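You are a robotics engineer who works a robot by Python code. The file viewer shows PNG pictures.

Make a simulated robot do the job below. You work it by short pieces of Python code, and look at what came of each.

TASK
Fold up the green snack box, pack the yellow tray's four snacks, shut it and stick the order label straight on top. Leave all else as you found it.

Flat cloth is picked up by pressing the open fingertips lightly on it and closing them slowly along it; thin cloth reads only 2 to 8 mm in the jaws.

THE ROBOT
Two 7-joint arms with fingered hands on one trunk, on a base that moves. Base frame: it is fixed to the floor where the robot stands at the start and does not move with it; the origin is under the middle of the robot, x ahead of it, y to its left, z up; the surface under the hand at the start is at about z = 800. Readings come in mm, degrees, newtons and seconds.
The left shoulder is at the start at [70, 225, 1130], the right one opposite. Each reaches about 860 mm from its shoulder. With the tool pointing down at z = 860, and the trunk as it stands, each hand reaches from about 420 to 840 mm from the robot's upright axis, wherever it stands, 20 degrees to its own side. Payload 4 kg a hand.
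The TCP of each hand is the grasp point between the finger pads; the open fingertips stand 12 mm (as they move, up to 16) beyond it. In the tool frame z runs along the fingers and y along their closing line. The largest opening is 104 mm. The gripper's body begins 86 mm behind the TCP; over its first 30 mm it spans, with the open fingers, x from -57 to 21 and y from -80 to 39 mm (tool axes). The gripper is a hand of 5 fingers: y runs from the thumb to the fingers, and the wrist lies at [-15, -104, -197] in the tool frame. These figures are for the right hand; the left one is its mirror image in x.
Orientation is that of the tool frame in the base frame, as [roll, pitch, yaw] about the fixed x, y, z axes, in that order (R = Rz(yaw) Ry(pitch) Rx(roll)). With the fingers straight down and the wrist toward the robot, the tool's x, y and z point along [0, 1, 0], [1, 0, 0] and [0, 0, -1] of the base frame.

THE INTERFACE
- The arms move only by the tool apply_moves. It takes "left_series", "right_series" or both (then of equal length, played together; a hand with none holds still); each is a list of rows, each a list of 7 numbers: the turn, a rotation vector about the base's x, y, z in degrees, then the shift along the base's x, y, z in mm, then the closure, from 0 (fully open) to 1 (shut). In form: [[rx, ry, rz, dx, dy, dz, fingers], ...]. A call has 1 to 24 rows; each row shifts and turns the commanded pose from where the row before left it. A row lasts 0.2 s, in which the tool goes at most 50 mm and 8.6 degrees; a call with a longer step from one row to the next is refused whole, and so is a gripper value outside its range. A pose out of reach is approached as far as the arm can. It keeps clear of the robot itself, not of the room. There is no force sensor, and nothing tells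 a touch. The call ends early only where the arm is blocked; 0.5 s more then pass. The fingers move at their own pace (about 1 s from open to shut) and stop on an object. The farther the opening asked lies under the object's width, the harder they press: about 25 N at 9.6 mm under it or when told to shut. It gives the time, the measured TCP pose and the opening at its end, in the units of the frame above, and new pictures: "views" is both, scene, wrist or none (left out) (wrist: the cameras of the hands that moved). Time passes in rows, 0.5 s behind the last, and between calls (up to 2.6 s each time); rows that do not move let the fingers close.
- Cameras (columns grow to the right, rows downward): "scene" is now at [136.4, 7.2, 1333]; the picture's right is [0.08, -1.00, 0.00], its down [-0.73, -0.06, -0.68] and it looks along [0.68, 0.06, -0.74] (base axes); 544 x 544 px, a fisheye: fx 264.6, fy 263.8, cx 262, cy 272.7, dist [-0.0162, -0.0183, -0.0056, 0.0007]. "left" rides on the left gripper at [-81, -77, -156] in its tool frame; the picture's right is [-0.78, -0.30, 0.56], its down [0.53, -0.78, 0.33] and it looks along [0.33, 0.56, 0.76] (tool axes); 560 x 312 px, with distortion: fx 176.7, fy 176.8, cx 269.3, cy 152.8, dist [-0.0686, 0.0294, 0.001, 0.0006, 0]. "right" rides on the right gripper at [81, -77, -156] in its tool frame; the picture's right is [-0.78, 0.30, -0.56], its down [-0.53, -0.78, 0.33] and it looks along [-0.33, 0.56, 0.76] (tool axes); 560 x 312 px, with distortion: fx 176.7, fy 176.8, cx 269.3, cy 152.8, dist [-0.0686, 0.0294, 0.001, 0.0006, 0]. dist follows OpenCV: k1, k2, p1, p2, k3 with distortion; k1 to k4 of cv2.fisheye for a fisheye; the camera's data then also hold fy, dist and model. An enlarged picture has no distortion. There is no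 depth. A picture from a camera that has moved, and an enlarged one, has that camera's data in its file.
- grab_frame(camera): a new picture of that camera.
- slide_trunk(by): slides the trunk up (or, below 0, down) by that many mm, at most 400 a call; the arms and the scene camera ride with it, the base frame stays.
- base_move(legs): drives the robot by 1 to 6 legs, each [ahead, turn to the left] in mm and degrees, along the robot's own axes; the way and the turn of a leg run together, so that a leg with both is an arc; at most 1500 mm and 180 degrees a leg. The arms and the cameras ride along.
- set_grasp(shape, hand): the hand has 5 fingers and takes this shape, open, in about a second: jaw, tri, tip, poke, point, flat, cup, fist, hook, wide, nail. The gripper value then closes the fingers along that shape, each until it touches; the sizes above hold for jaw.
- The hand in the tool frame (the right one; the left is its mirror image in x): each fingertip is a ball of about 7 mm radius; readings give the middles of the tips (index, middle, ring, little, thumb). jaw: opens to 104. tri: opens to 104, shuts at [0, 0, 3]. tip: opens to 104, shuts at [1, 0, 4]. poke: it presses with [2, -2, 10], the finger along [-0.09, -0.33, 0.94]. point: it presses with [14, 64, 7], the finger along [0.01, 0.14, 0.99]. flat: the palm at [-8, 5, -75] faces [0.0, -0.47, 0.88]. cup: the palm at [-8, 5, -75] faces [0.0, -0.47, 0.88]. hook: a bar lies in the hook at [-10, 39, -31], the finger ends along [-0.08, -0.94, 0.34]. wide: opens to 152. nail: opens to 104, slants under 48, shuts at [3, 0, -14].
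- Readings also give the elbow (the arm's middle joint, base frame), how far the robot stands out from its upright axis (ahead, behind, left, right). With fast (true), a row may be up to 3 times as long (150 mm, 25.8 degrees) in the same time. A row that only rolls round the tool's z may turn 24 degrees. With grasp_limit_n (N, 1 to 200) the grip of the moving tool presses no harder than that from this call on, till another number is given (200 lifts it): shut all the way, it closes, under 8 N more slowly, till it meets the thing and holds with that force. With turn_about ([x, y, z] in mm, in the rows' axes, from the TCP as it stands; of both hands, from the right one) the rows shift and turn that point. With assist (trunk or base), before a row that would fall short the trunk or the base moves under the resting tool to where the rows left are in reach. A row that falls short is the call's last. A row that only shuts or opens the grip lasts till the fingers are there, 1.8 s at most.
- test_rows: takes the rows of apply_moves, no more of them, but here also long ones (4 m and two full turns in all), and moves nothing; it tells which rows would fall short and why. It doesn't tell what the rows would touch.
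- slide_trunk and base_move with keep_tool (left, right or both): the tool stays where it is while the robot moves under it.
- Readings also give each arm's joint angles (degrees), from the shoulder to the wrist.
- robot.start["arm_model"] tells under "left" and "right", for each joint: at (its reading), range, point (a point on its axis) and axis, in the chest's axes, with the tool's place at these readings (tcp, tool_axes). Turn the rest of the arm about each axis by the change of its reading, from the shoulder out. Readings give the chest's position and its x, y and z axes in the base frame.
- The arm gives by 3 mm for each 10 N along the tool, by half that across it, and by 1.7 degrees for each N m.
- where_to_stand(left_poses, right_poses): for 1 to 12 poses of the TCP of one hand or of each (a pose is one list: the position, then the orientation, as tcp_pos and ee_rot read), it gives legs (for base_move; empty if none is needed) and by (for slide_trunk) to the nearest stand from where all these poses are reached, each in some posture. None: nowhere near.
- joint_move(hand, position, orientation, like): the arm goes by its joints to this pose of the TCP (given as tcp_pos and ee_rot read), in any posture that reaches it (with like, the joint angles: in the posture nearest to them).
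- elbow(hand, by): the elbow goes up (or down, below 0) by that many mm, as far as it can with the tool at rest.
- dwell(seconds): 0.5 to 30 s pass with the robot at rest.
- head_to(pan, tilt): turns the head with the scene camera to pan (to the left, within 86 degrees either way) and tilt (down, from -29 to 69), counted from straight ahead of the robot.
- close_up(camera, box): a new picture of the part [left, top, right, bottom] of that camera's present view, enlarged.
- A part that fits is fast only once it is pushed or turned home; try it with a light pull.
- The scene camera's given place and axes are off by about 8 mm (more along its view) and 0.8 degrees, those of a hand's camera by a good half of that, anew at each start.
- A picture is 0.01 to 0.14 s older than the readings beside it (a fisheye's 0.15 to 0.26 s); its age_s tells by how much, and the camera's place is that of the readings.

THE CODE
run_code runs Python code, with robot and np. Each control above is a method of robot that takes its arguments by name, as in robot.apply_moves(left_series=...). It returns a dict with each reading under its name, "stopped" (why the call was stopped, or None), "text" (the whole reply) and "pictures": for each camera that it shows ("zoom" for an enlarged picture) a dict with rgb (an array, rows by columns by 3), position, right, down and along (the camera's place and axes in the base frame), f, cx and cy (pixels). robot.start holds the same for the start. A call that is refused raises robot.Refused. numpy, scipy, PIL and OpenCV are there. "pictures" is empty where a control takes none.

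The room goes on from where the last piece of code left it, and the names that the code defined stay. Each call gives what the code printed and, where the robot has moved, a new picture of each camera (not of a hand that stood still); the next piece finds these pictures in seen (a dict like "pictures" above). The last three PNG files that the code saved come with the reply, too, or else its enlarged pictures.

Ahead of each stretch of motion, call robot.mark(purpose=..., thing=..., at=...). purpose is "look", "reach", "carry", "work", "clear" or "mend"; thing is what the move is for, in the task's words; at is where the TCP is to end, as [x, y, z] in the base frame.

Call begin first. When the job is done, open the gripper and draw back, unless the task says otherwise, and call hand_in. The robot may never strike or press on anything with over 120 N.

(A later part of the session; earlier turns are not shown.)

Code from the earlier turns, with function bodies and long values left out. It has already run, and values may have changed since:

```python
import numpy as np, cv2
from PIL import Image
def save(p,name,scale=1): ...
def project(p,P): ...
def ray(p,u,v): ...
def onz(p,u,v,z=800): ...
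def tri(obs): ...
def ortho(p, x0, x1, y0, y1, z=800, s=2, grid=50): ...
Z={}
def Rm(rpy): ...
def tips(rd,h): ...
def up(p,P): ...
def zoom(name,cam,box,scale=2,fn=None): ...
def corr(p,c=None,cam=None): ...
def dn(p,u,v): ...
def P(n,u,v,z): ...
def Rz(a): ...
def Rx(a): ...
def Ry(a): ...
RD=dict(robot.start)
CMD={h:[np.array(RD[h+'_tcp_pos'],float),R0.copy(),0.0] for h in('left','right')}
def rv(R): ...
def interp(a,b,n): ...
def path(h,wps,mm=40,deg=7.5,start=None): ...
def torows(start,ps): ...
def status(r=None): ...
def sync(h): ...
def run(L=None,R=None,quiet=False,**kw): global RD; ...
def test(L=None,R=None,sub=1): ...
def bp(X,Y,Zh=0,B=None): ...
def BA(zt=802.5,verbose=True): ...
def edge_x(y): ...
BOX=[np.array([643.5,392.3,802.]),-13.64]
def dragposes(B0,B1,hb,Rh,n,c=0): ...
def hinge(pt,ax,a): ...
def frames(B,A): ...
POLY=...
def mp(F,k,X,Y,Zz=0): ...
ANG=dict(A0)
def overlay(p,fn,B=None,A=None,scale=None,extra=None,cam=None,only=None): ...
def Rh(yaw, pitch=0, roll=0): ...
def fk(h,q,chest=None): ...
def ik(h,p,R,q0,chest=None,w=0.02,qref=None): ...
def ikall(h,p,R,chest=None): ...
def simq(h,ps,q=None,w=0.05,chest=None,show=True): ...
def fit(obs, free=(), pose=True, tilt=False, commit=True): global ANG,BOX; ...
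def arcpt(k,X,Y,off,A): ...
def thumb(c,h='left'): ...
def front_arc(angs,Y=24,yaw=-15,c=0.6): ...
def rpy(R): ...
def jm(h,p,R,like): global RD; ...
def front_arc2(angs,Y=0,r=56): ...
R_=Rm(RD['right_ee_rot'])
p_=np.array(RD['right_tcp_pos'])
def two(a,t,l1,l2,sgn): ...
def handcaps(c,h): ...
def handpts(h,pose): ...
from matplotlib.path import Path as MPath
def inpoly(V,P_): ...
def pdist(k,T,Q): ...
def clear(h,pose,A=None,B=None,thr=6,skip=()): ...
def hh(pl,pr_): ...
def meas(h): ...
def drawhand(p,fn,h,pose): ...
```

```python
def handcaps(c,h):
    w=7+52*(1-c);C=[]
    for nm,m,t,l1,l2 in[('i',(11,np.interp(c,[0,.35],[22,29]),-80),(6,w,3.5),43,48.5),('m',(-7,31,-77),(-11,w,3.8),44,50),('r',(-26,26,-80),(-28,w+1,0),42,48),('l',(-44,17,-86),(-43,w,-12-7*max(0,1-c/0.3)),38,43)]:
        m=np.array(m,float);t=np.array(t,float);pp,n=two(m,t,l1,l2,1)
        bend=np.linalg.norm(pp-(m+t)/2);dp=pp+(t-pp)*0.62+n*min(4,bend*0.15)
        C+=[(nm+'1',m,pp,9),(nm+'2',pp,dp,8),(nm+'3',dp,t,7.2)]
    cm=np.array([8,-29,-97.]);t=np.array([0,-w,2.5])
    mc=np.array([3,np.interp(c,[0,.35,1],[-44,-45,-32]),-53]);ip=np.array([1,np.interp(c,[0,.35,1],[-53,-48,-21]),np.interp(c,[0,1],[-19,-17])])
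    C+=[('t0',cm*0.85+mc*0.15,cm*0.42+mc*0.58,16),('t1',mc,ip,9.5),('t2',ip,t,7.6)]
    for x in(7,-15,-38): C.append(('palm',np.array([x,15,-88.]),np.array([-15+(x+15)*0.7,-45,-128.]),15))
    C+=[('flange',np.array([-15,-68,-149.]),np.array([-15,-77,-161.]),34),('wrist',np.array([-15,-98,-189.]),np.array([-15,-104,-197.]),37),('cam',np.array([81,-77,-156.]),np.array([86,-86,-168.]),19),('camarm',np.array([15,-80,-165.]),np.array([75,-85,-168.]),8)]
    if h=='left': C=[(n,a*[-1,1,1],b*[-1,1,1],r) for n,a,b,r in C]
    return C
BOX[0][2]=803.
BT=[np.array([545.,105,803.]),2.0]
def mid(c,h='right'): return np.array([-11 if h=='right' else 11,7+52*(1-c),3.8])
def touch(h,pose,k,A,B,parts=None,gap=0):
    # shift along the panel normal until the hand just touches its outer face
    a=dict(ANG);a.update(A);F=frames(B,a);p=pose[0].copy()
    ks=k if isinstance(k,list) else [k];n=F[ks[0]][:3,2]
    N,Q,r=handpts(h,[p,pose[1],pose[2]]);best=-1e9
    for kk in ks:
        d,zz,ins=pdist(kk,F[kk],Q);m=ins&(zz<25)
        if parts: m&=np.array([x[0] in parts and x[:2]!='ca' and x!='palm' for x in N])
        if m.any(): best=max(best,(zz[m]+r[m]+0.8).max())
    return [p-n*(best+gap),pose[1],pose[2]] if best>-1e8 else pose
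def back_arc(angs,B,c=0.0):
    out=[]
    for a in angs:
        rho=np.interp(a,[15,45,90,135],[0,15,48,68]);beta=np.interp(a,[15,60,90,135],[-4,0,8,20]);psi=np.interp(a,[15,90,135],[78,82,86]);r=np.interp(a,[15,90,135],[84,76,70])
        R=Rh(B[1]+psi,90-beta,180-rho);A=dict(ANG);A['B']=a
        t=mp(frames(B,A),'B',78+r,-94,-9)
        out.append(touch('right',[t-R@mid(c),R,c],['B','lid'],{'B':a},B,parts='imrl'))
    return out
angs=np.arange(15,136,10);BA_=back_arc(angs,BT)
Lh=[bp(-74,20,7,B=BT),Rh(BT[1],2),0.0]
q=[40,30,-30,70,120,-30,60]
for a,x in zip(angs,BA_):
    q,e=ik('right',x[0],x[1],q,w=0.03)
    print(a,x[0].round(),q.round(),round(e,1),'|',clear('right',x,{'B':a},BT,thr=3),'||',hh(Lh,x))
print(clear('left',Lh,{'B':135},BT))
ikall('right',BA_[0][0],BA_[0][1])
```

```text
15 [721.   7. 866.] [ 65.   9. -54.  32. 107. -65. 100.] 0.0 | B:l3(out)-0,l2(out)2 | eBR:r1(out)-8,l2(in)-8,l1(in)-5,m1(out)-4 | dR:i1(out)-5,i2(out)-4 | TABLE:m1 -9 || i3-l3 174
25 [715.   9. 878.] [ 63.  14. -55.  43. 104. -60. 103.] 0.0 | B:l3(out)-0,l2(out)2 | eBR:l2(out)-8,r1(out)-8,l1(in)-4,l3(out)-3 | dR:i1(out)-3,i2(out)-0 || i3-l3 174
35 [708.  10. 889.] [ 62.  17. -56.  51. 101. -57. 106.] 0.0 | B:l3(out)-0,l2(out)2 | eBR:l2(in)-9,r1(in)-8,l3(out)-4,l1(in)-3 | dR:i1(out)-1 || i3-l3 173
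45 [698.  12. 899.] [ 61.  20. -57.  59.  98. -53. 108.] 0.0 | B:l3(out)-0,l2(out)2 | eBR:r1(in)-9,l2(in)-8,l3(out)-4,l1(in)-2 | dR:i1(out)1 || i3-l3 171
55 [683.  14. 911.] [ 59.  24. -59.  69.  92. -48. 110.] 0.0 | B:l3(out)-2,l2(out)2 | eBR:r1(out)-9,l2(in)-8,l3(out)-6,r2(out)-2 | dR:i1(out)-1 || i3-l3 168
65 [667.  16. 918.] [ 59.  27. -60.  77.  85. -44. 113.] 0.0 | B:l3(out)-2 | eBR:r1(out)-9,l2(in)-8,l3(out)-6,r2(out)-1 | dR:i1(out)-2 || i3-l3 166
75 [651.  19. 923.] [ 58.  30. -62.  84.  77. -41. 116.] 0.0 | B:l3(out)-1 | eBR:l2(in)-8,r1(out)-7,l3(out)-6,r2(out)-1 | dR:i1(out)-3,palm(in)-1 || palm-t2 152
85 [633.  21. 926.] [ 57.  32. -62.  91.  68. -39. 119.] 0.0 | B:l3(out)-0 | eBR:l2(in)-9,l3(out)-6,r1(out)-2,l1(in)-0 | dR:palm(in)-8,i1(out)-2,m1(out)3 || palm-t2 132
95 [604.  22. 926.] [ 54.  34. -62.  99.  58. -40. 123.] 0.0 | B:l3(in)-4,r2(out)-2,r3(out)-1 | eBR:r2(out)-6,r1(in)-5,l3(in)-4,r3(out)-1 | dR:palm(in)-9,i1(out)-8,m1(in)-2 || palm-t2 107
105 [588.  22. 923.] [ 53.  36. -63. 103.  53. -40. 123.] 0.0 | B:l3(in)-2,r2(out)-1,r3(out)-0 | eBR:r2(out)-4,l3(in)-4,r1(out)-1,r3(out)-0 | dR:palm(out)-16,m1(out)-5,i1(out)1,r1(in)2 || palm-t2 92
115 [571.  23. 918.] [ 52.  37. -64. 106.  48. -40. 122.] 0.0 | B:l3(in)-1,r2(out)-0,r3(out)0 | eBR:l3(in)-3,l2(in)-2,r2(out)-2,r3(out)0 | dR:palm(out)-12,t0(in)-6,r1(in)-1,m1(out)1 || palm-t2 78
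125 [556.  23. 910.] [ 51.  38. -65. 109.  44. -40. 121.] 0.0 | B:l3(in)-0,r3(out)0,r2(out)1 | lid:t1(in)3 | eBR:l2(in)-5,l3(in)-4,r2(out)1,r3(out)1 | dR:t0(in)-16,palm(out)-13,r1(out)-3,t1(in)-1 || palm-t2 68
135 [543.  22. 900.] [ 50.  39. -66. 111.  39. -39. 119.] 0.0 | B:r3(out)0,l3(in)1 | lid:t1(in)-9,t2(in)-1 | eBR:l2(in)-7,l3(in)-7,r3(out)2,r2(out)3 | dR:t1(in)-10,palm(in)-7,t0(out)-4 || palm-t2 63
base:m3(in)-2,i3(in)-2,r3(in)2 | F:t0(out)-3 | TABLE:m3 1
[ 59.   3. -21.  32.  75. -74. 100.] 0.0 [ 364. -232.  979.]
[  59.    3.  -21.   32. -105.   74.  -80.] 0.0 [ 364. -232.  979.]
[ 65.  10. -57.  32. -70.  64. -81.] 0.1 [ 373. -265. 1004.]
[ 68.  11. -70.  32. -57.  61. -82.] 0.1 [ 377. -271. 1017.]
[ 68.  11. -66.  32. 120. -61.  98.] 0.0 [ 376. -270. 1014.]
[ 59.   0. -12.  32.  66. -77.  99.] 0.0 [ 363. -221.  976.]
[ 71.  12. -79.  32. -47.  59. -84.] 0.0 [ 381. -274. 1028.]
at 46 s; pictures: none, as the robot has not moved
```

```python
BT=[np.array([edge_x(195)+74,195,803.]),-80.]
def idx(c,h='right'): return np.array([6 if h=='right' else -6,7+52*(1-c),3.5])
def back_arc(angs,B,c=1.0):
    out=[]
    for a in angs:
        roll=np.interp(a,[-10,20,90,135],[90,85,35,10]);beta=np.interp(a,[-10,20,60,90,135],[-12,-8,8,20,40]);psi=np.interp(a,[-10,45,90,135],[112,115,118,108]);r=np.interp(a,[0,90,135],[66,66,66])
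        R=Rh(B[1]+psi,90-beta,roll);A=dict(ANG);A['B']=a
        t=mp(frames(B,A),'B',78+r,np.interp(a,[10,50],[-107,-98]),-9)
        out.append(touch('right',[t-R@idx(c),R,c],['B'],{'B':a},B))
    return out
angs=np.arange(-10,136,10.36);BA_=back_arc(angs,BT)
Lh=[bp(-78,10,7,B=BT),Rh(BT[1],2),0.0]
q=[20,20,-30,90,60,-30,60]
for a,x in zip(angs,BA_):
    q,e=ik('right',x[0],x[1],q,w=0.03)
    print(round(a),x[0].round(),q.round(),round(e,1),'|',clear('right',x,{'B':a},BT,thr=4),'||',hh(Lh,x))
print(clear('left',Lh,{'B':135},BT,thr=12))
ikall('right',BA_[0][0],BA_[0][1])
Rp_=path('right',[([590,-20,880],Rh(60,10),0.5),([480,-110,900],Rh(45,55,40),0.8),([430,-40,860],Rh(34,90,80),1),(BA_[0][0]+[-25,-20,-5],BA_[0][1],1)])
_=simq('right',Rp_[::2]);test(R=Rp_+BA_)
```

```text
-10 [473.  42. 776.] [-13. -13. -31.  80.  43.  46.  38.] 0.0 | B:i3(out)-0,i2(out)1 | lid:i3(out)2,i2(out)3 | eBR:i3(out)0,i2(out)2 | dR:i1(out)-2,i2(out)-1,i3(out)-0 || i3-t2 175
0 [473.  39. 788.] [-15. -13. -31.  84.  43.  43.  35.] 0.0 | B:i3(out)0,i2(out)2 | lid:i3(out)3 | eBR:i3(out)1,i2(out)4 | dR:i2(out)1,i3(out)2,i1(out)3 || i3-t2 176
11 [473.  38. 800.] [-16. -13. -30.  87.  42.  40.  31.] 0.0 | B:i3(out)0 | lid:i3(out)4 | eBR:i3(out)2 | dR:i2(out)3,i3(out)3 || i3-t2 176
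21 [475.  40. 811.] [-17. -14. -29.  90.  42.  37.  27.] 0.0 | B:i3(out)0,t2(out)2 | eBR:t1(out)1,t2(out)2,t0(out)3 || i3-t2 173
31 [477.  43. 822.] [-18. -15. -29.  93.  39.  34.  20.] 0.0 | B:i3(out)-0,t2(out)2 | eBR:t1(out)0,t0(out)2,t2(out)2 || i3-t2 170
42 [478.  48. 832.] [-18. -16. -28.  95.  36.  30.  14.] 0.0 | B:i3(out)-0,t2(out)1 | eBR:t1(out)-1,t0(out)1,t2(out)1 || i3-t2 166
52 [479.  55. 841.] [-19. -16. -28.  98.  32.  26.   8.] 0.0 | B:i3(out)-0,t2(out)1 | eBR:t1(out)-1,t2(out)1,t0(out)1 || i3-t2 162
63 [478.  62. 849.] [-19. -16. -27. 101.  29.  21.   2.] 0.0 | B:i3(out)-0,t2(out)0 | eBR:t1(out)-1,t2(out)0,t0(out)2 || i3-t2 158
73 [476.  71. 855.] [-20. -16. -28. 103.  25.  16.  -2.] 0.0 | B:i3(out)0,t2(out)0 | eBR:t1(out)-1,t2(out)0 || i3-t2 153
83 [474.  81. 860.] [-19. -15. -28. 105.  22.  10.  -6.] 0.0 | B:t2(out)0,i3(out)0 | eBR:t1(out)-0,t2(out)1 || m1-i3 146
94 [473.  91. 862.] [-19. -16. -28. 107.  18.   4. -11.] 0.0 | B:t2(out)-0,i3(out)1 | eBR:t1(out)1,t2(out)1 || m1-i3 138
104 [471. 101. 863.] [-21. -20. -28. 109.  13.  -1. -16.] 0.0 | B:t2(out)0,i3(out)1 | eBR:t1(out)0,t2(out)1 || m1-i3 131
114 [469. 112. 862.] [-22. -23. -29. 110.   4.  -5. -15.] 0.0 | B:t2(out)-0,i3(out)2 | eBR:t1(out)1,t2(out)1 || i2-i3 124
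125 [467. 122. 859.] [-21. -23. -31. 110. -18. -11.   1.] 0.1 | B:t2(out)0,i3(out)3 | eBR:t2(out)1,t1(out)1 || i2-i3 117
135 [465. 131. 854.] [-19. -23. -34. 111. -25. -17.   3.] 0.0 | B:t2(out)-0,i3(out)3 | eBR:t2(out)1,t1(out)2 || i2-i3 110
base:m3(in)-2,i3(in)-2,r3(in)2 | F:t0(out)1 | TABLE:t2 -3
[ -9.  -8. -39.  80.  54.  51.  32.] 0.0 [  33. -168.  807.]
[ -10.   -8.  -38.   80. -127.  -50. -147.] 0.0 [  30. -164.  808.]
[   4.    4.  -62.   80.  -99.  -69. -156.] 0.0 [ 106. -229.  802.]
[-11. -10. -36.  80.  50.  49.  34.] 0.0 [  25. -157.  810.]
[  9.   6. -68.  80.  86.  74.  23.] 0.0 [ 127. -239.  805.]
[-18. -23. -19.  80.  18.  40.  53.] 0.0 [ -5. -89. 838.]
[   4.    3.  -60.   80. -100.  -68. -156.] 0.0 [ 102. -227.  801.]
0 [ 56.  23. -55.  84.  66. -64. -15.] 0.0 [ 334. -336.  965.]
1 [ 50.  30. -49.  98.  64. -59.  -6.] 0.0 [ 303. -376.  952.]
2 [ 38.  35. -42. 109.  55. -51.   6.] 0.0 [ 254. -403.  921.]
3 [ 24.  36. -32. 118.  43. -45.  17.] 0.0 [ 195. -410.  887.]
4 [  8.  31. -21. 126.  31. -41.  25.] 0.0 [ 128. -390.  850.]
5 [ -6.  22. -13. 131.  22. -35.  28.] 0.0 [  56. -346.  823.]
6 [-16.  11. -10. 132.  17. -27.  30.] 0.0 [  -2. -284.  813.]
7 [-23.   0. -11. 130.  16. -16.  31.] 0.0 [ -43. -221.  820.]
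8 [-29.  -9. -13. 125.  17.  -4.  32.] 0.0 [ -72. -170.  837.]
9 [-34. -15. -17. 120.  19.   8.  34.] 0.0 [ -89. -131.  856.]
10 [-31. -17. -20. 107.  22.  23.  41.] 0.0 [ -77. -119.  854.]
11 [-22. -18. -22.  84.  23.  41.  52.] 0.1 [ -27. -116.  834.]
right hand would fall short: row 14, 15, 16, 17, 18 (row 14: joint 7 at its end (1 is at the shoulder); short by 61.0 mm and 9.0 degrees; another posture of the arm reaches the last pose; with assist the robot looks for a place from which the rows are in reach)
right fingertips at the last pose, as now bent (base frame): [[491.0, 144.0, 883.0], [497.0, 128.0, 881.0], [502.0, 112.0, 883.0], [498.0, 94.0, 887.0], [441.0, 125.0, 822.0]]
at 46 s; pictures: scene
```

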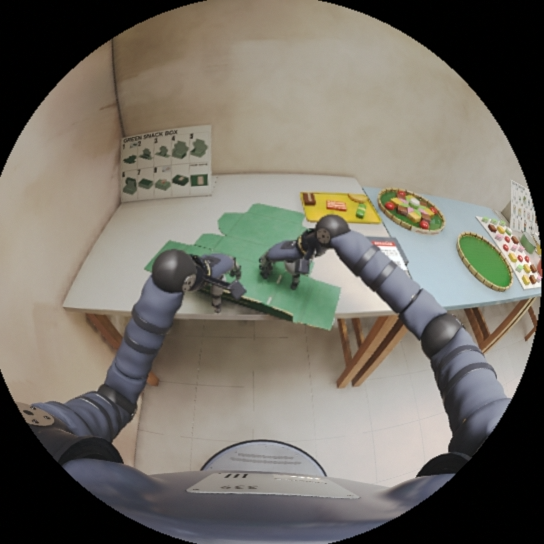

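```python
by=BOX[1]
g=arcpt('F',-124,0,-0.8,{'F':73})
robot.mark(purpose='reach',thing='green snack box front wall',at=g.round().tolist())
run(L=path('left',[(g,Rh(by,16),0.6,12),(None,None,0.85),(None,None,1.0),(None,None,1.0)]),quiet=True)
robot.mark(purpose='clear',thing='green snack box',at=[560,-70,920])
run(R=path('right',[([598,-5,845],Rh(62,4),0.45,20),([560,-70,920],Rh(52,20,15),1.0,40)]))
print(RD['left_fingertips'])
p=zoom('s','scene',[135,180,355,340]);overlay(p,'a.png')
```

```text
left tcp [522.3 149.3 847.6] err [1.4 1.4 0.8] rot err [ 0.1 -0.1 -0.1] w 0.2 elbow [159.8, 345.2, 832.0] q [13.2, 21.9, -17.6, 125.1, 17.2, -76.1, 14.0]
right tcp [559.7 -69.6 918.4] err [-0.3  0.4 -1.6] rot err [ 0.  -0.2  0.2] w 7.2 elbow [266.2, -415.4, 946.7] q [44.2, 37.5, -42.9, 113.6, 48.5, -59.7, 19.8]
[[-5.2, 4.6, 4.0], [10.9, 3.3, 3.4], [26.7, 3.6, -0.5], [43.3, 1.3, -12.4], [-1.3, -8.4, 2.4]]
at 51 s; pictures: scene, right, left, a.png
```

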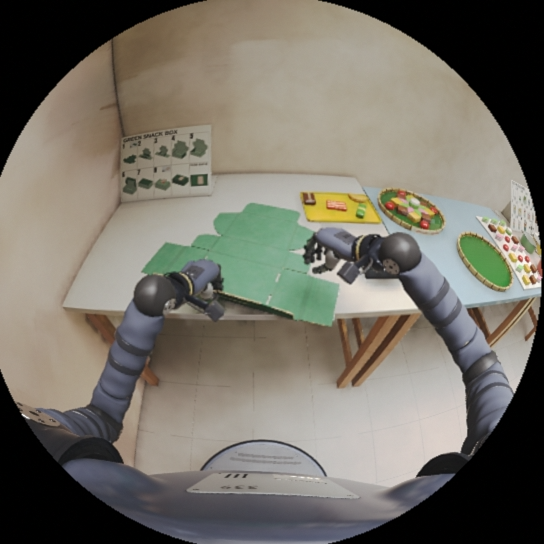

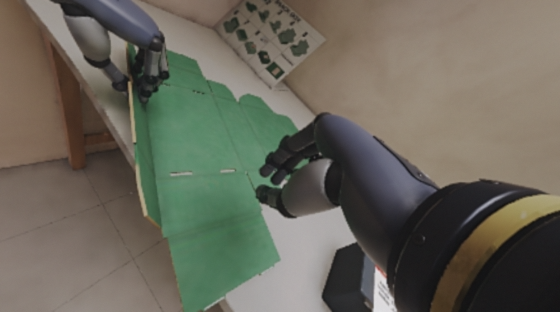

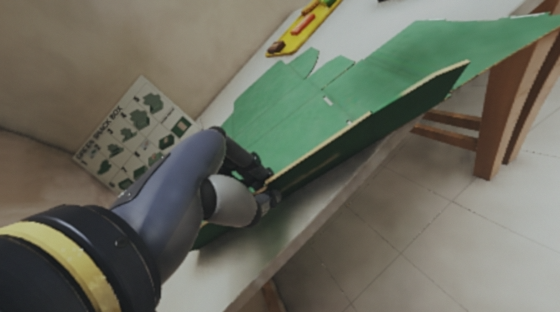

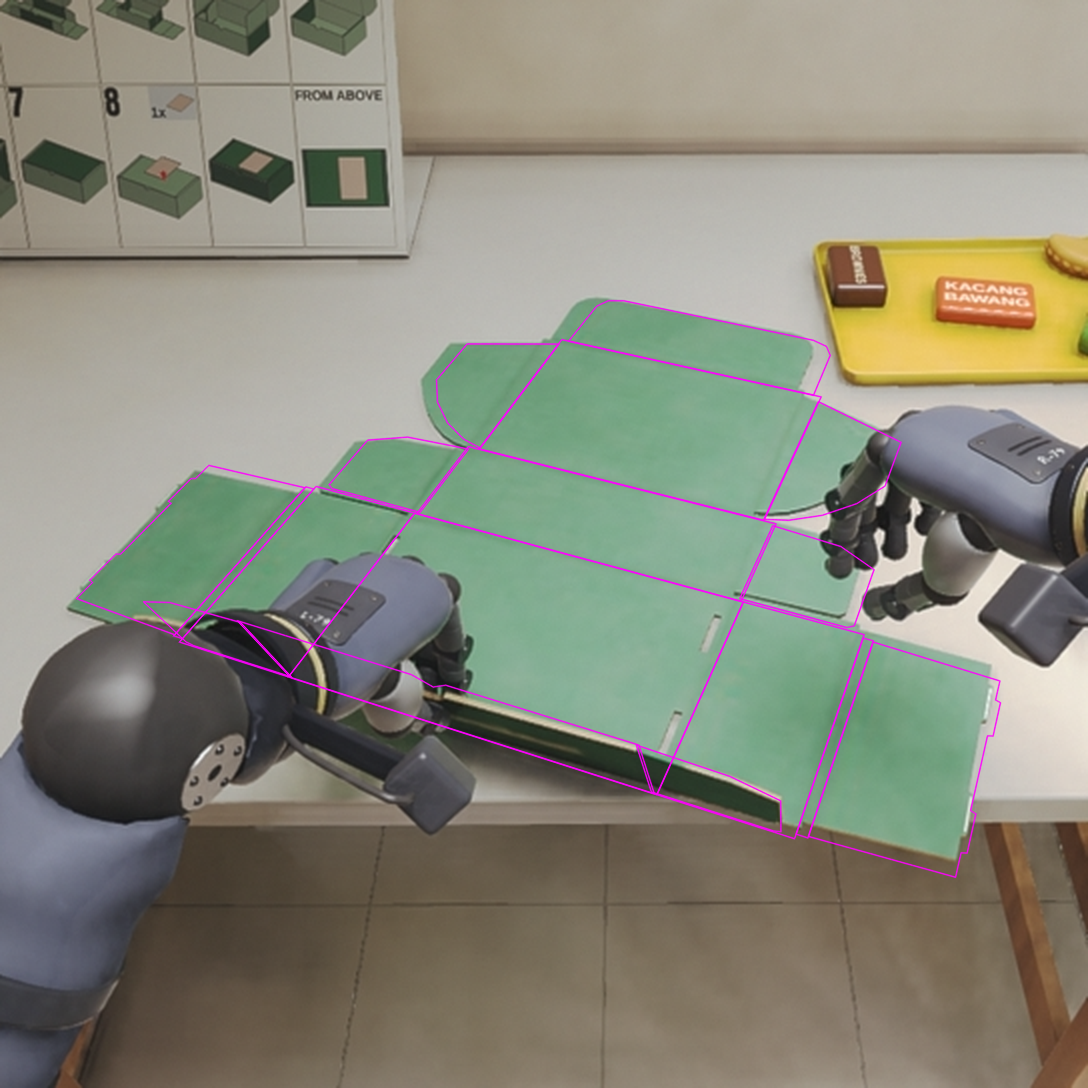

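```python
BOX=[np.array([609.,126,803.]),-14.7]
hb=(CMD['left'][0]-BOX[0])@Rz(BOX[1]);hb[2]+=3;Rrel=Rz(-BOX[1])@CMD['left'][1];print(hb)
B1=[np.array([578.,195,803.]),-18.];B2=[np.array([572.,200,803.]),-48.]
Lp=dragposes(BOX,B1,hb,Rrel,4,1.0)+dragposes(B1,B2,hb,Rrel,7,1.0)
robot.mark(purpose='carry',thing='green snack box',at=bp(*hb,B=BT).round().tolist())
test(L=Lp+dragposes(B2,BT,hb,Rrel,7,1.0))
run(L=Lp);BOX=B2;print(RD['left_fingertips'],RD['stands out'])
p=zoom('s','scene',[120,185,350,385]);overlay(p,'a.png')
```

```text
[-90.7546471   -1.19938869  46.75612141]
every row is in reach
left fingertips at the last pose, as now bent (base frame): [[538.0, 279.0, 847.0], [554.0, 281.0, 848.0], [569.0, 285.0, 851.0], [585.0, 293.0, 863.0], [540.0, 291.0, 846.0]]
left tcp [511.2 266.3 850.7] err [ 0.8 -0.3  0.9] rot err [-0.2 -0.1  0.3] w 0.2 elbow [134.0, 464.8, 908.1] q [11.7, 46.3, -3.3, 108.2, 79.3, -66.1, -33.9]
right tcp [559.7 -69.8 918.4] err [-0.3  0.2 -1.6] rot err [ 0.  -0.2  0.1] w 0.0 elbow [268.6, -416.7, 945.9] q [44.1, 37.6, -42.9, 113.6, 48.4, -59.7, 19.9]
[[-4.8, 6.4, 5.0], [10.8, 3.4, 2.3], [26.9, -1.5, -2.5], [42.4, 0.1, -13.4], [-1.7, -6.8, 1.9]] [608.0, 270.0, 539.0, 493.0]
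at 55 s; pictures: scene, right, left, a.png
```

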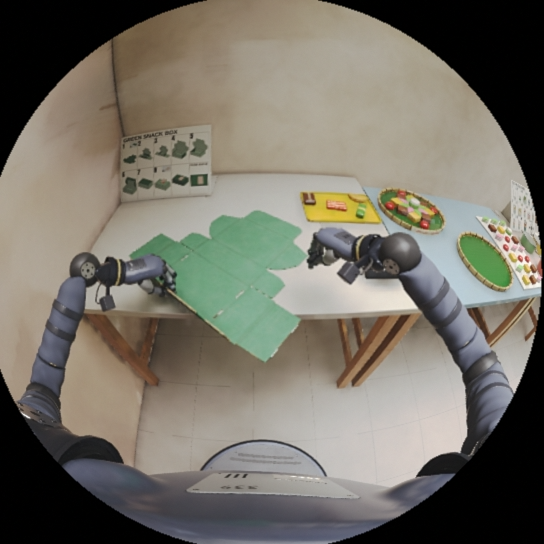

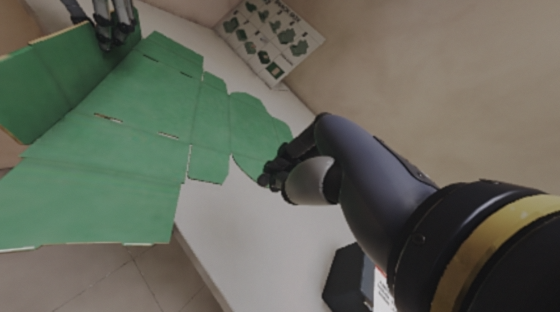

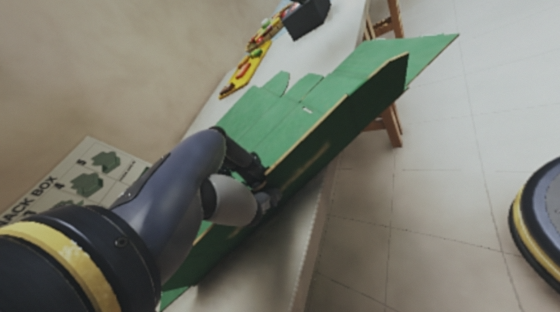

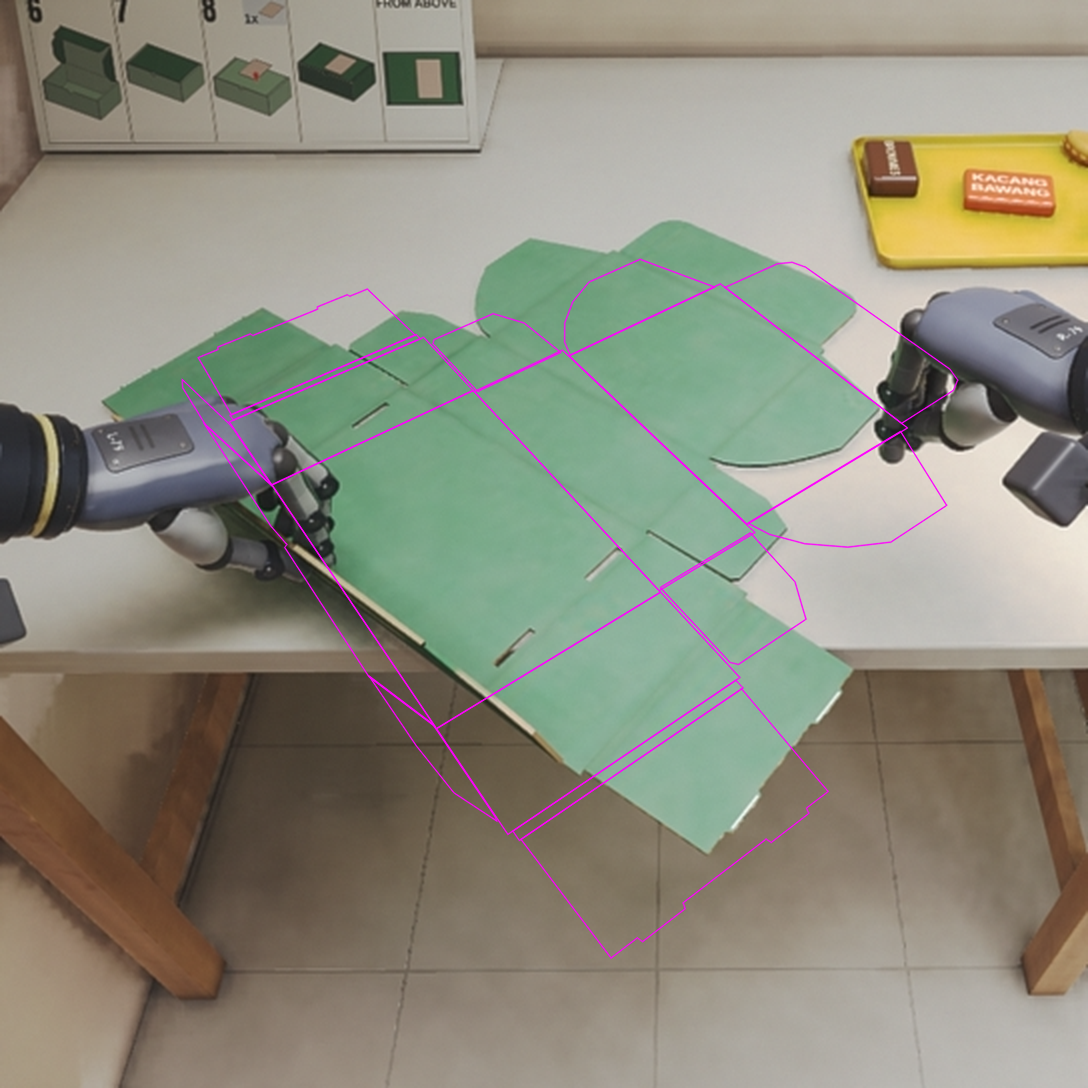

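```python
p=zoom('r','right',[0,0,330,312])
BOX=[np.array([590.,215,803.]),-32.]
fit([('s',103,401,'IL',-70.5,279.5),('s',262,308,'IL',70.5,279.5),('s',708,852,'IR',-70.5,-279.5),('s',852,669,'IR',70.5,-279.5),('s',530,238,'dL',272,176),('s',824,353,'lid',304.5,-107.5),('s',612,251,'lid',304.5,107.5),('s',423,643,'F',-154.3,-116),('s',603,563,'base',41,-111.5),('s',514,647,'base',-41,-111.5),('s',370,415,'base',41,111.5),('s',647,532,'base',78,-117.5)],free=['F','B','SL','SR'],tilt=True)
overlay(Z['r'],'b.png');overlay(Z['s'],'a.png')
```

```text
box [584.8 217.7 803.4] [-33.3   0.5   0.7] {'F': np.float64(74.4), 'B': np.float64(-0.1), 'SL': np.float64(-1.3), 'SR': np.float64(0.7)} res [0.5 0.4 0.6 0.3 1.5 1.  0.9 0.7 0.3 0.9 1.5 0.4]
at 55 s; pictures: b.png, a.png
```

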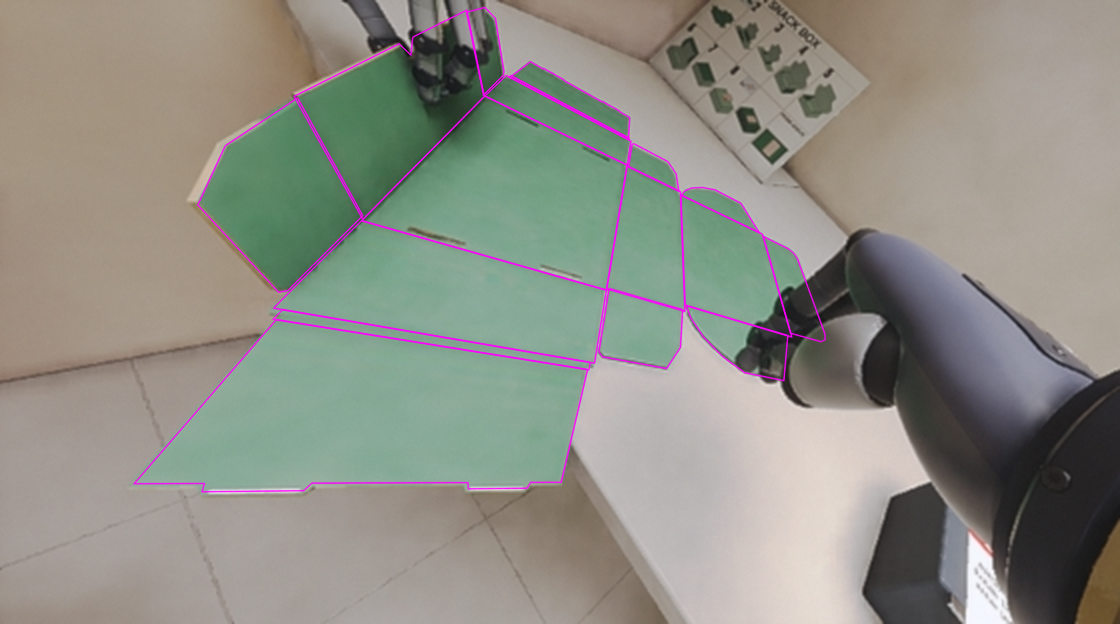

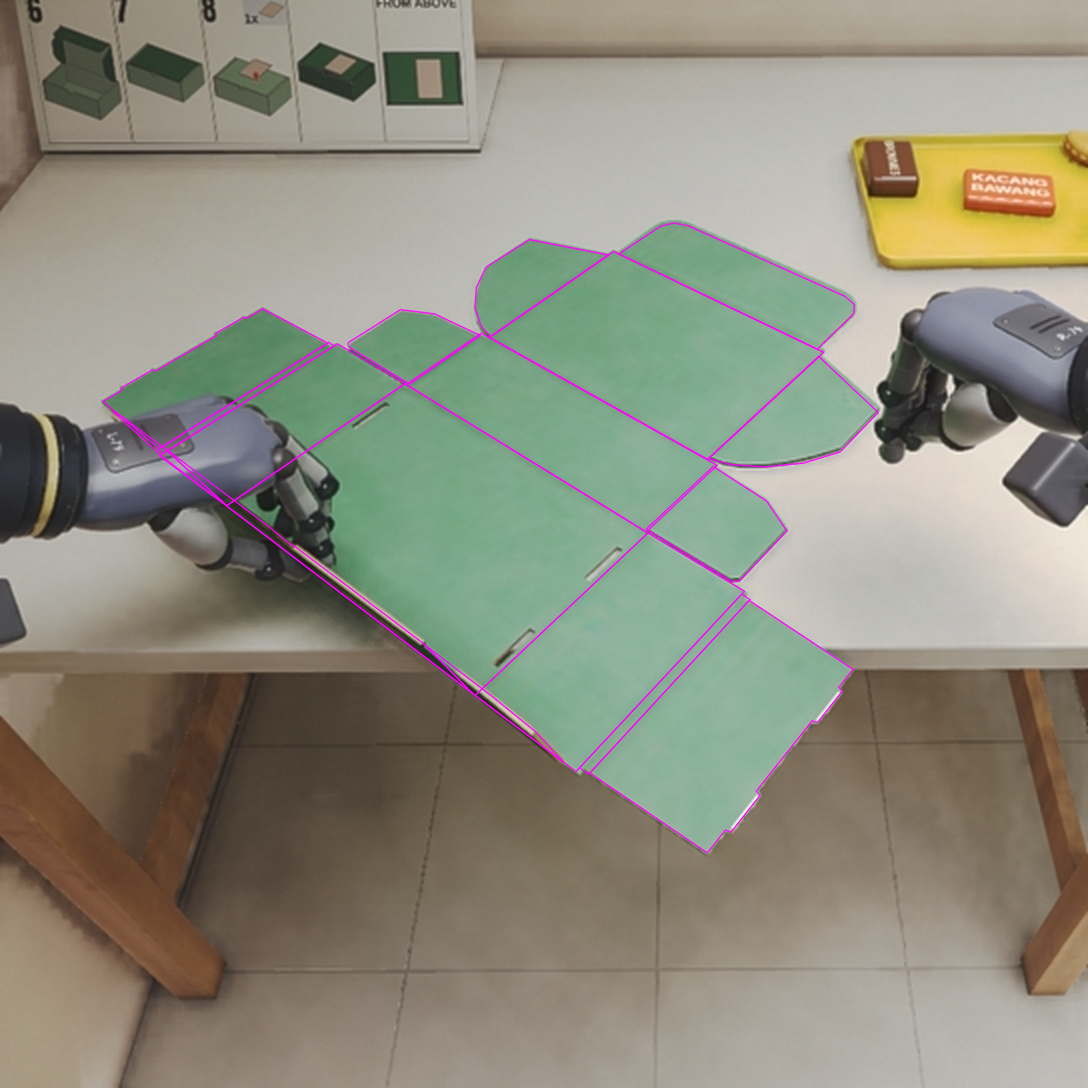

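```python
BOX=[np.array([584.8,217.7,803.]),-33.3];ANG.update(B=0,SL=0,SR=0,F=73)
hb=(CMD['left'][0]-BOX[0])@Rz(BOX[1]);Rrel=Rz(-BOX[1])@CMD['left'][1];print(hb)
BT=[np.array([edge_x(190)+73,190,803.]),-79.]
Lp=dragposes(BOX,BT,hb,Rrel,11,1.0)
test(L=Lp)
run(L=Lp);BOX=[BT[0].copy(),BT[1]];print(RD['left_fingertips'],RD['stands out'])
p=zoom('s','scene',[130,195,360,405]);overlay(p,'a.png')
```

```text
[-89.06902831   0.04830033  46.75612141]
every row is in reach
left fingertips at the last pose, as now bent (base frame): [[536.0, 271.0, 847.0], [552.0, 273.0, 849.0], [569.0, 277.0, 852.0], [584.0, 277.0, 862.0], [540.0, 284.0, 846.0]]
left tcp [543.3 277.1 849.5] err [ 1.7 -0.3 -0.3] rot err [-0.  -0.1  0.2] w 0.2 elbow [268.5, 423.3, 951.5] q [43.8, 37.8, -20.2, 67.2, 96.8, -101.8, -81.7]
right tcp [559.9 -69.9 918.3] err [-0.1  0.1 -1.7] rot err [ 0.  -0.2  0.1] w 0.0 elbow [268.6, -416.7, 945.9] q [44.1, 37.6, -42.9, 113.6, 48.4, -59.7, 19.9]
[[-7.1, 4.6, 5.5], [10.6, 2.2, 2.5], [27.0, -1.6, -2.5], [42.4, 0.1, -13.4], [-1.3, -8.2, 2.9]] [618.0, 270.0, 496.0, 493.0]
at 58 s; pictures: scene, left, a.png
```

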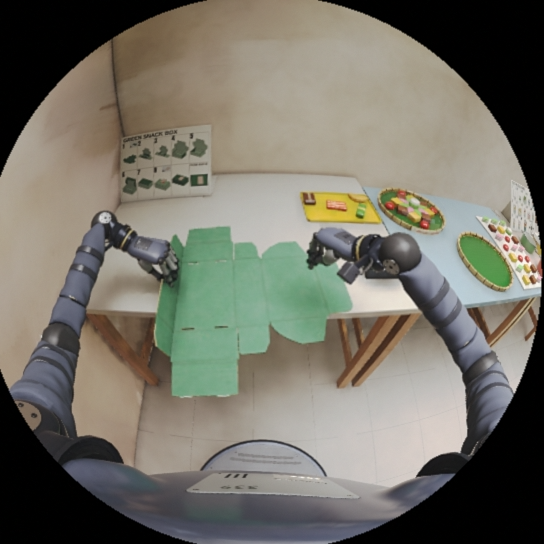

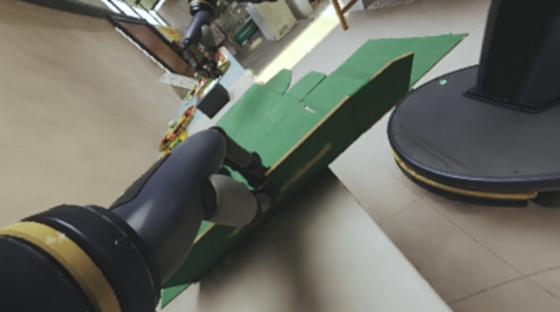

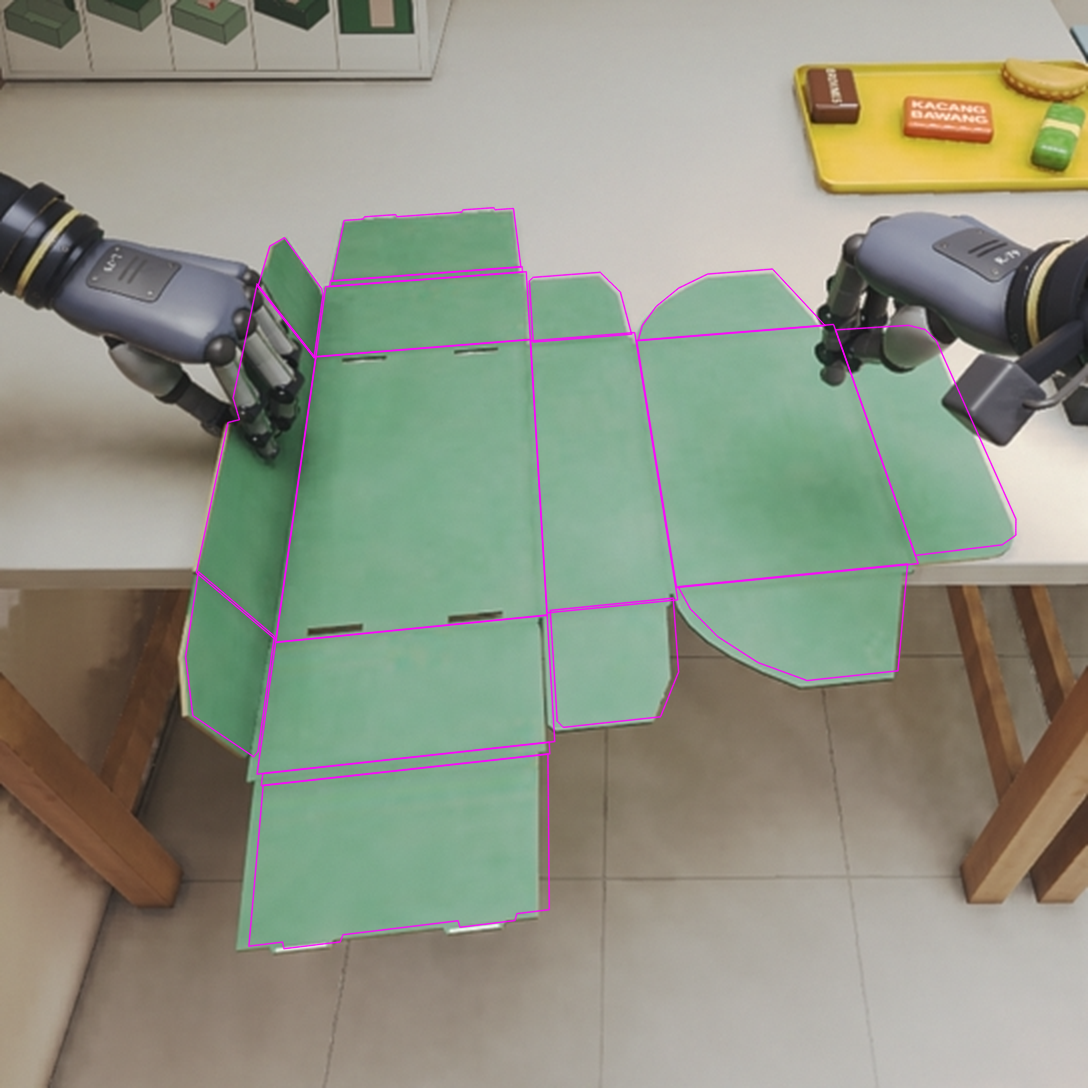

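```python
fit([('s',346,220,'IL',-70.5,279.5),('s',513,210,'IL',70.5,279.5),('s',236,948,'IR',-70.5,-279.5),('s',538,914,'IR',70.5,-279.5),('s',773,270,'dL',272,176),('s',893,676,'dR',272,-176),('s',475,616,'base',41,-111.5),('s',335,630,'base',-41,-111.5),('s',364,358,'base',-41,111.5),('s',476,350,'base',41,111.5),('s',193,573,'F',-154.3,-116)],free=['F','SR'])
angs=np.arange(-10,136,10.36);BA_=back_arc(angs,BOX)
pst=BA_[0][0]+[-85,-45,15];Rst=Rh(BOX[1]+114,95,88)
qs,e=ik('right',pst,Rst,[5,12,-55,95,75,60,25]);print(pst,qs.round(),e)
q0=np.array(RD['right_joint angles'])
for t in np.linspace(0,1,10):
    p,R,J=fk('right',q0+(qs-q0)*t);print(p.round(),R[:,2].round(2),J[3].round(),clear('right',[p,R,1.0],thr=25))
```

```text
box [556.8 192.2 803. ] [-79.6] {'F': np.float64(74.8), 'SR': np.float64(0.4)} res [1.9 0.6 0.2 0.1 1.7 1.  1.3 1.2 0.7 1.3 0.4]
[386.64282092  -6.48340519 790.80272588] [-12.  15. -58. 102.  78.  63.  12.] 0.003960142989115368
[560. -70. 919.] [ 0.21  0.27 -0.94] [ 268. -415.  946.] 
[537. -15. 898.] [ 0.16  0.48 -0.86] [ 252. -403.  919.] 
[512.  29. 887.] [ 0.11  0.67 -0.73] [ 232. -390.  894.] 
[490.  60. 884.] [ 0.09  0.82 -0.56] [ 208. -377.  871.] 
[472.  77. 884.] [ 0.12  0.92 -0.36] [ 181. -364.  851.] 
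[460.  80. 881.] [ 0.2   0.96 -0.17] [ 151. -351.  835.] 
[449.  71. 872.] [ 0.33  0.94 -0.01] [ 118. -337.  823.] dR:palm(in)21
[437.  51. 853.] [0.49 0.87 0.09] [  84. -323.  815.] B:l3(in)13,l2(in)15,r3(in)23,r2(in)25 | lid:l2(in)22,l3(in)23 | eBR:l3(in)4,l2(in)5,r3(in)20,l1(in)21 | dR:l1(in)0,palm(in)1,l2(in)6,l3(in)11
[417.  25. 825.] [0.67 0.73 0.13] [  49. -309.  811.] eBR:r3(out)-5,m3(in)6,r2(out)9,t1(in)9 | dR:r1(out)-0,r2(out)1,m1(in)9,m2(in)10
[387.  -6. 791.] [0.82 0.56 0.09] [  14. -295.  812.] eBR:t2(out)20
at 58 s; pictures: none, as the robot has not moved
```

```python
pst=np.array([392.,-35,890]);Rst=Rh(BOX[1]+114,88,85)
qs,e=ik('right',pst,Rst,[0,25,-60,105,75,55,10]);print(pst,qs.round(),e,fk('right',qs)[2][5].round())
for t in np.linspace(0,1,10):
    p,R,J=fk('right',q0+(qs-q0)*t);print(p.round(),R[:,2].round(2),J[3].round(),clear('right',[p,R,1.0],thr=25))
Rd=path('right',[([385,-20,790],BA_[0][1],1,40),(BA_[0][0]+[-30,-15,-6],None,1,35),(BA_[0][0],None,1,20)],start=[pst,Rst,1.0])
for x in Rd: print(x[0].round(),clear('right',x,thr=10))
_=simq('right',(Rd+BA_)[::2],q=qs)
Lh=[bp(-76,-12,6),Rh(BOX[1],1),0.0]
Lp=path('left',[(None,None,0.8),(bp(-84,-5,44),Rh(BOX[1]-6,10),0.4),(bp(-77,-12,28),Lh[1],0,20),(Lh[0],None,0,9)])
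for x in Lp: print(x[0].round(),clear('left',x,thr=3))
test(L=Lp)
```

```text
[392. -35. 890.] [-11.  21. -58. 127.  97.  64. -19.] 0.010827585982769911 [171. -62. 873.]
[560. -70. 919.] [ 0.21  0.27 -0.94] [ 268. -415.  946.] 
[521.  -8. 910.] [ 0.17  0.49 -0.86] [ 251. -406.  921.] 
[481.  40. 916.] [ 0.12  0.69 -0.72] [ 230. -397.  898.] 
[447.  70. 934.] [ 0.09  0.84 -0.53] [ 207. -388.  877.] 
[424.  83. 955.] [ 0.11  0.94 -0.31] [ 180. -378.  859.] 
[412.  78. 973.] [ 0.19  0.98 -0.1 ] [ 152. -369.  844.] 
[410.  60. 978.] [0.33 0.94 0.05] [ 121. -359.  832.] 
[412.  32. 966.] [0.51 0.85 0.13] [  89. -349.  824.] 
[408.  -1. 936.] [0.69 0.72 0.1 ] [  55. -339.  820.] 
[392. -35. 890.] [ 0.82  0.57 -0.03] [  21. -329.  820.] 
[390. -30. 857.] 
[387. -25. 823.] 
[385. -20. 790.] 
[404.  -5. 783.] 
[423.   9. 777.] 
[442.  24. 770.] 
[457.  31. 773.] 
[472.  39. 776.] 
0 [-10.  21. -60. 118.  89.  65.  -5.] 0.0 [  25. -329.  819.]
1 [ -6.  18. -65.  98.  78.  73.  21.] 0.1 [  44. -308.  811.]
2 [ -1.  11. -64.  89.  80.  72.  23.] 0.0 [  72. -272.  803.]
3 [  3.   7. -63.  82.  81.  70.  24.] 0.0 [  97. -245.  801.]
4 [  5.   5. -62.  81.  82.  69.  24.] 0.0 [ 107. -236.  802.]
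5 [  4.   7. -61.  88.  84.  66.  14.] 0.0 [ 103. -250.  802.]
6 [  4.   9. -61.  93.  85.  63.  -1.] 0.0 [ 105. -258.  803.]
7 [  6.  11. -61.  99.  87.  59. -20.] 0.0 [ 112. -268.  805.]
8 [  8.  13. -62. 104.  92.  52. -41.] 0.0 [ 122. -282.  809.]
9 [ 11.  15. -64. 108. 102.  47. -62.] 0.0 [ 142. -292.  814.]
10 [ 15.  13. -67. 111. 116.  51. -86.] 0.1 [ 163. -280.  818.]
11 [  21.   10.  -70.  111.  130.   57. -105.] 0.0 [ 192. -265.  825.]
[542. 277. 850.] 
[539. 276. 848.] 
[537. 274. 847.] 
[534. 270. 839.] 
[531. 266. 831.] 
[531. 265. 824.] 
[531. 265. 816.] F:t0(out)3
[531. 265. 809.] base:m3(in)-4,i3(in)-4,r3(in)-0 | F:t0(out)-0 | TABLE:t2 -3
every row is in reach
left fingertips at the last pose, as now bent (base frame): [[525.0, 259.0, 804.0], [543.0, 265.0, 807.0], [558.0, 272.0, 811.0], [573.0, 273.0, 822.0], [529.0, 273.0, 807.0]]
at 58 s; pictures: scene
```

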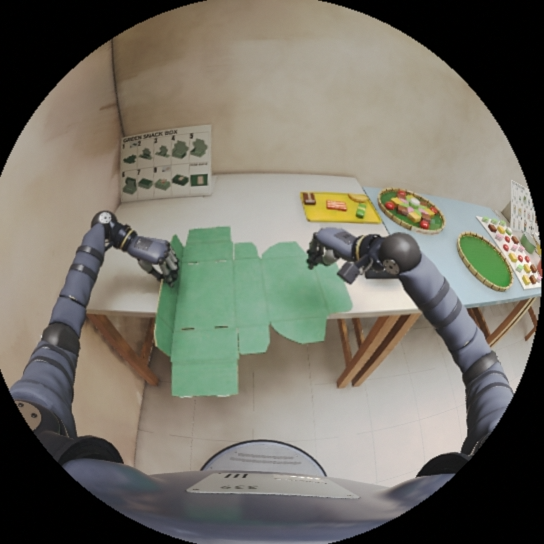

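```python
Lh=[bp(-79,-12,6),Rh(BOX[1],1),0.0]
Lp=path('left',[(None,None,0.8),(None,None,0.6),(bp(-85,-5,44),Rh(BOX[1]-6,10),0.25),(bp(-80,-12,26),Lh[1],0,12),(Lh[0],None,0,7)])
robot.mark(purpose='reach',thing='green snack box',at=Lh[0].round().tolist())
run(L=Lp,quiet=True)
robot.mark(purpose='reach',thing='green snack box back wall',at=BA_[0][0].round().tolist())
if jm('right',pst,Rst,qs):
    Rd=path('right',[([385,-20,790],BA_[0][1],1,40),(BA_[0][0]+[-30,-15,-6],None,1,35),(BA_[0][0],None,1,20)])
    test(R=Rd+BA_)
    run(R=Rd)
p=zoom('s','scene',[140,205,350,405]);overlay(p,'a.png',extra=tips(RD,'right'))
```

```text
t 65.8 None
every row is in reach
right fingertips at the last pose, as now bent (base frame): [[460.0, 133.0, 853.0], [470.0, 119.0, 852.0], [475.0, 103.0, 853.0], [475.0, 84.0, 861.0], [468.0, 127.0, 866.0]]
left tcp [531.9 267.9 813.3] err [1.2 0.2 4.3] rot err [-0.6 -0.3  0.3] w 97.8 elbow [228.4, 439.6, 935.1] q [34.9, 41.5, -22.5, 85.8, 83.1, -87.7, -60.9]
right tcp [471.3  40.  777.8] err [-0.3  1.5  2. ] rot err [ 0.2 -0.1 -0.1] w 0.0 elbow [201.3, -262.0, 826.2] q [23.3, 9.5, -88.4, 80.4, 104.4, 89.0, 24.6]
at 70 s; pictures: scene, right, left, a.png
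```

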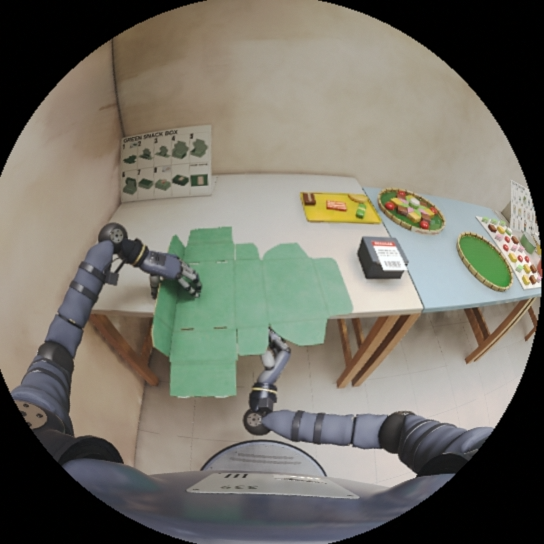

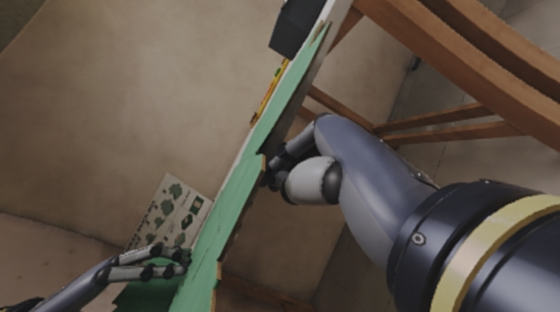

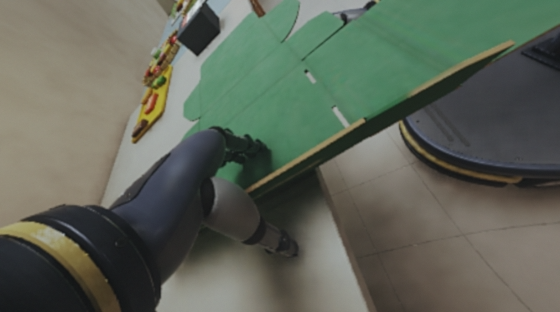

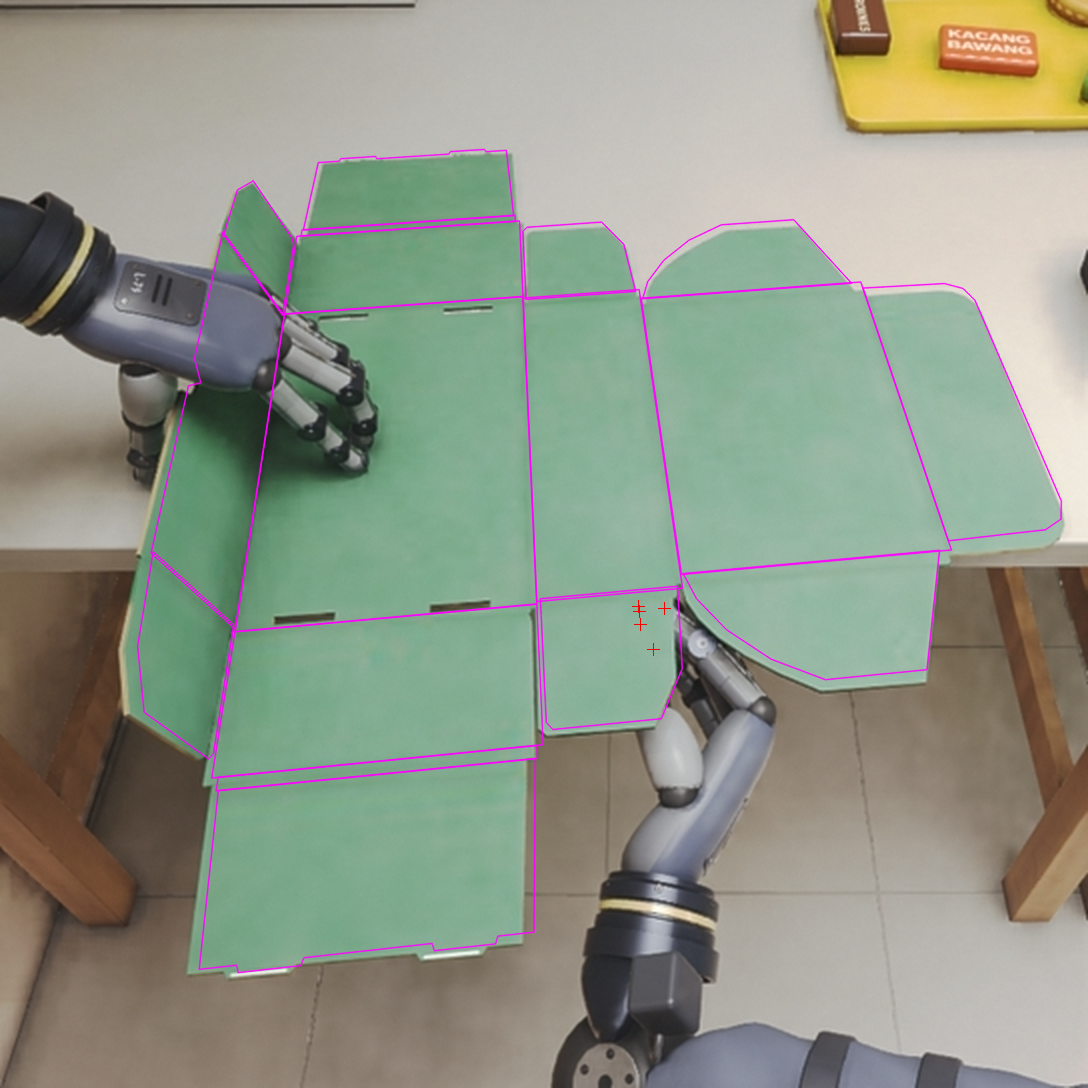

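```python
fit([('s',321,163,'IL',-70.5,279.5),('s',512,153,'IL',70.5,279.5),('s',188,972,'IR',-70.5,-279.5),('s',523,941,'IR',70.5,-279.5),('s',795,223,'dL',272,176),('s',926,682,'dR',272,-176),('s',460,607,'base',41,-111.5),('s',304,619,'base',-41,-111.5),('s',344,318,'base',-41,111.5),('s',468,310,'base',41,111.5),('s',138,556,'F',-154.3,-116)],free=['F'])
ANG['SR']=0
BA_=back_arc(angs,BOX)
robot.mark(purpose='work',thing='green snack box back wall',at=BA_[-1][0].round().tolist())
W_=path('right',[tuple(x) for x in BA_[1:9]]);print(len(W_))
run(R=W_);ANG['B']=angs[8]
p=zoom('s','scene',[130,170,360,400]);overlay(p,'a.png',extra=tips(RD,'right'))
```

```text
box [554.3 192.3 803. ] [-80.3] {'F': np.float64(71.9)} res [0.9 1.3 1.  0.3 2.2 1.1 1.3 0.5 1.4 0.3 0.4]
13
left tcp [531.5 266.9 819.3] err [ 0.8 -0.8 10.3] rot err [-1.7 -0.9  0.1] w 97.8 elbow [228.6, 438.8, 935.8] q [34.8, 41.7, -21.7, 85.9, 84.0, -87.6, -61.4]
right tcp [469.   66.8 854.8] err [-1.4 -2.3 -0.6] rot err [ 0.   0.1 -0.3] w 0.0 elbow [250.7, -310.3, 870.7] q [35.0, 18.6, -93.8, 104.0, 110.6, 82.5, -35.3]
at 74 s; pictures: scene, right, left, a.png
```

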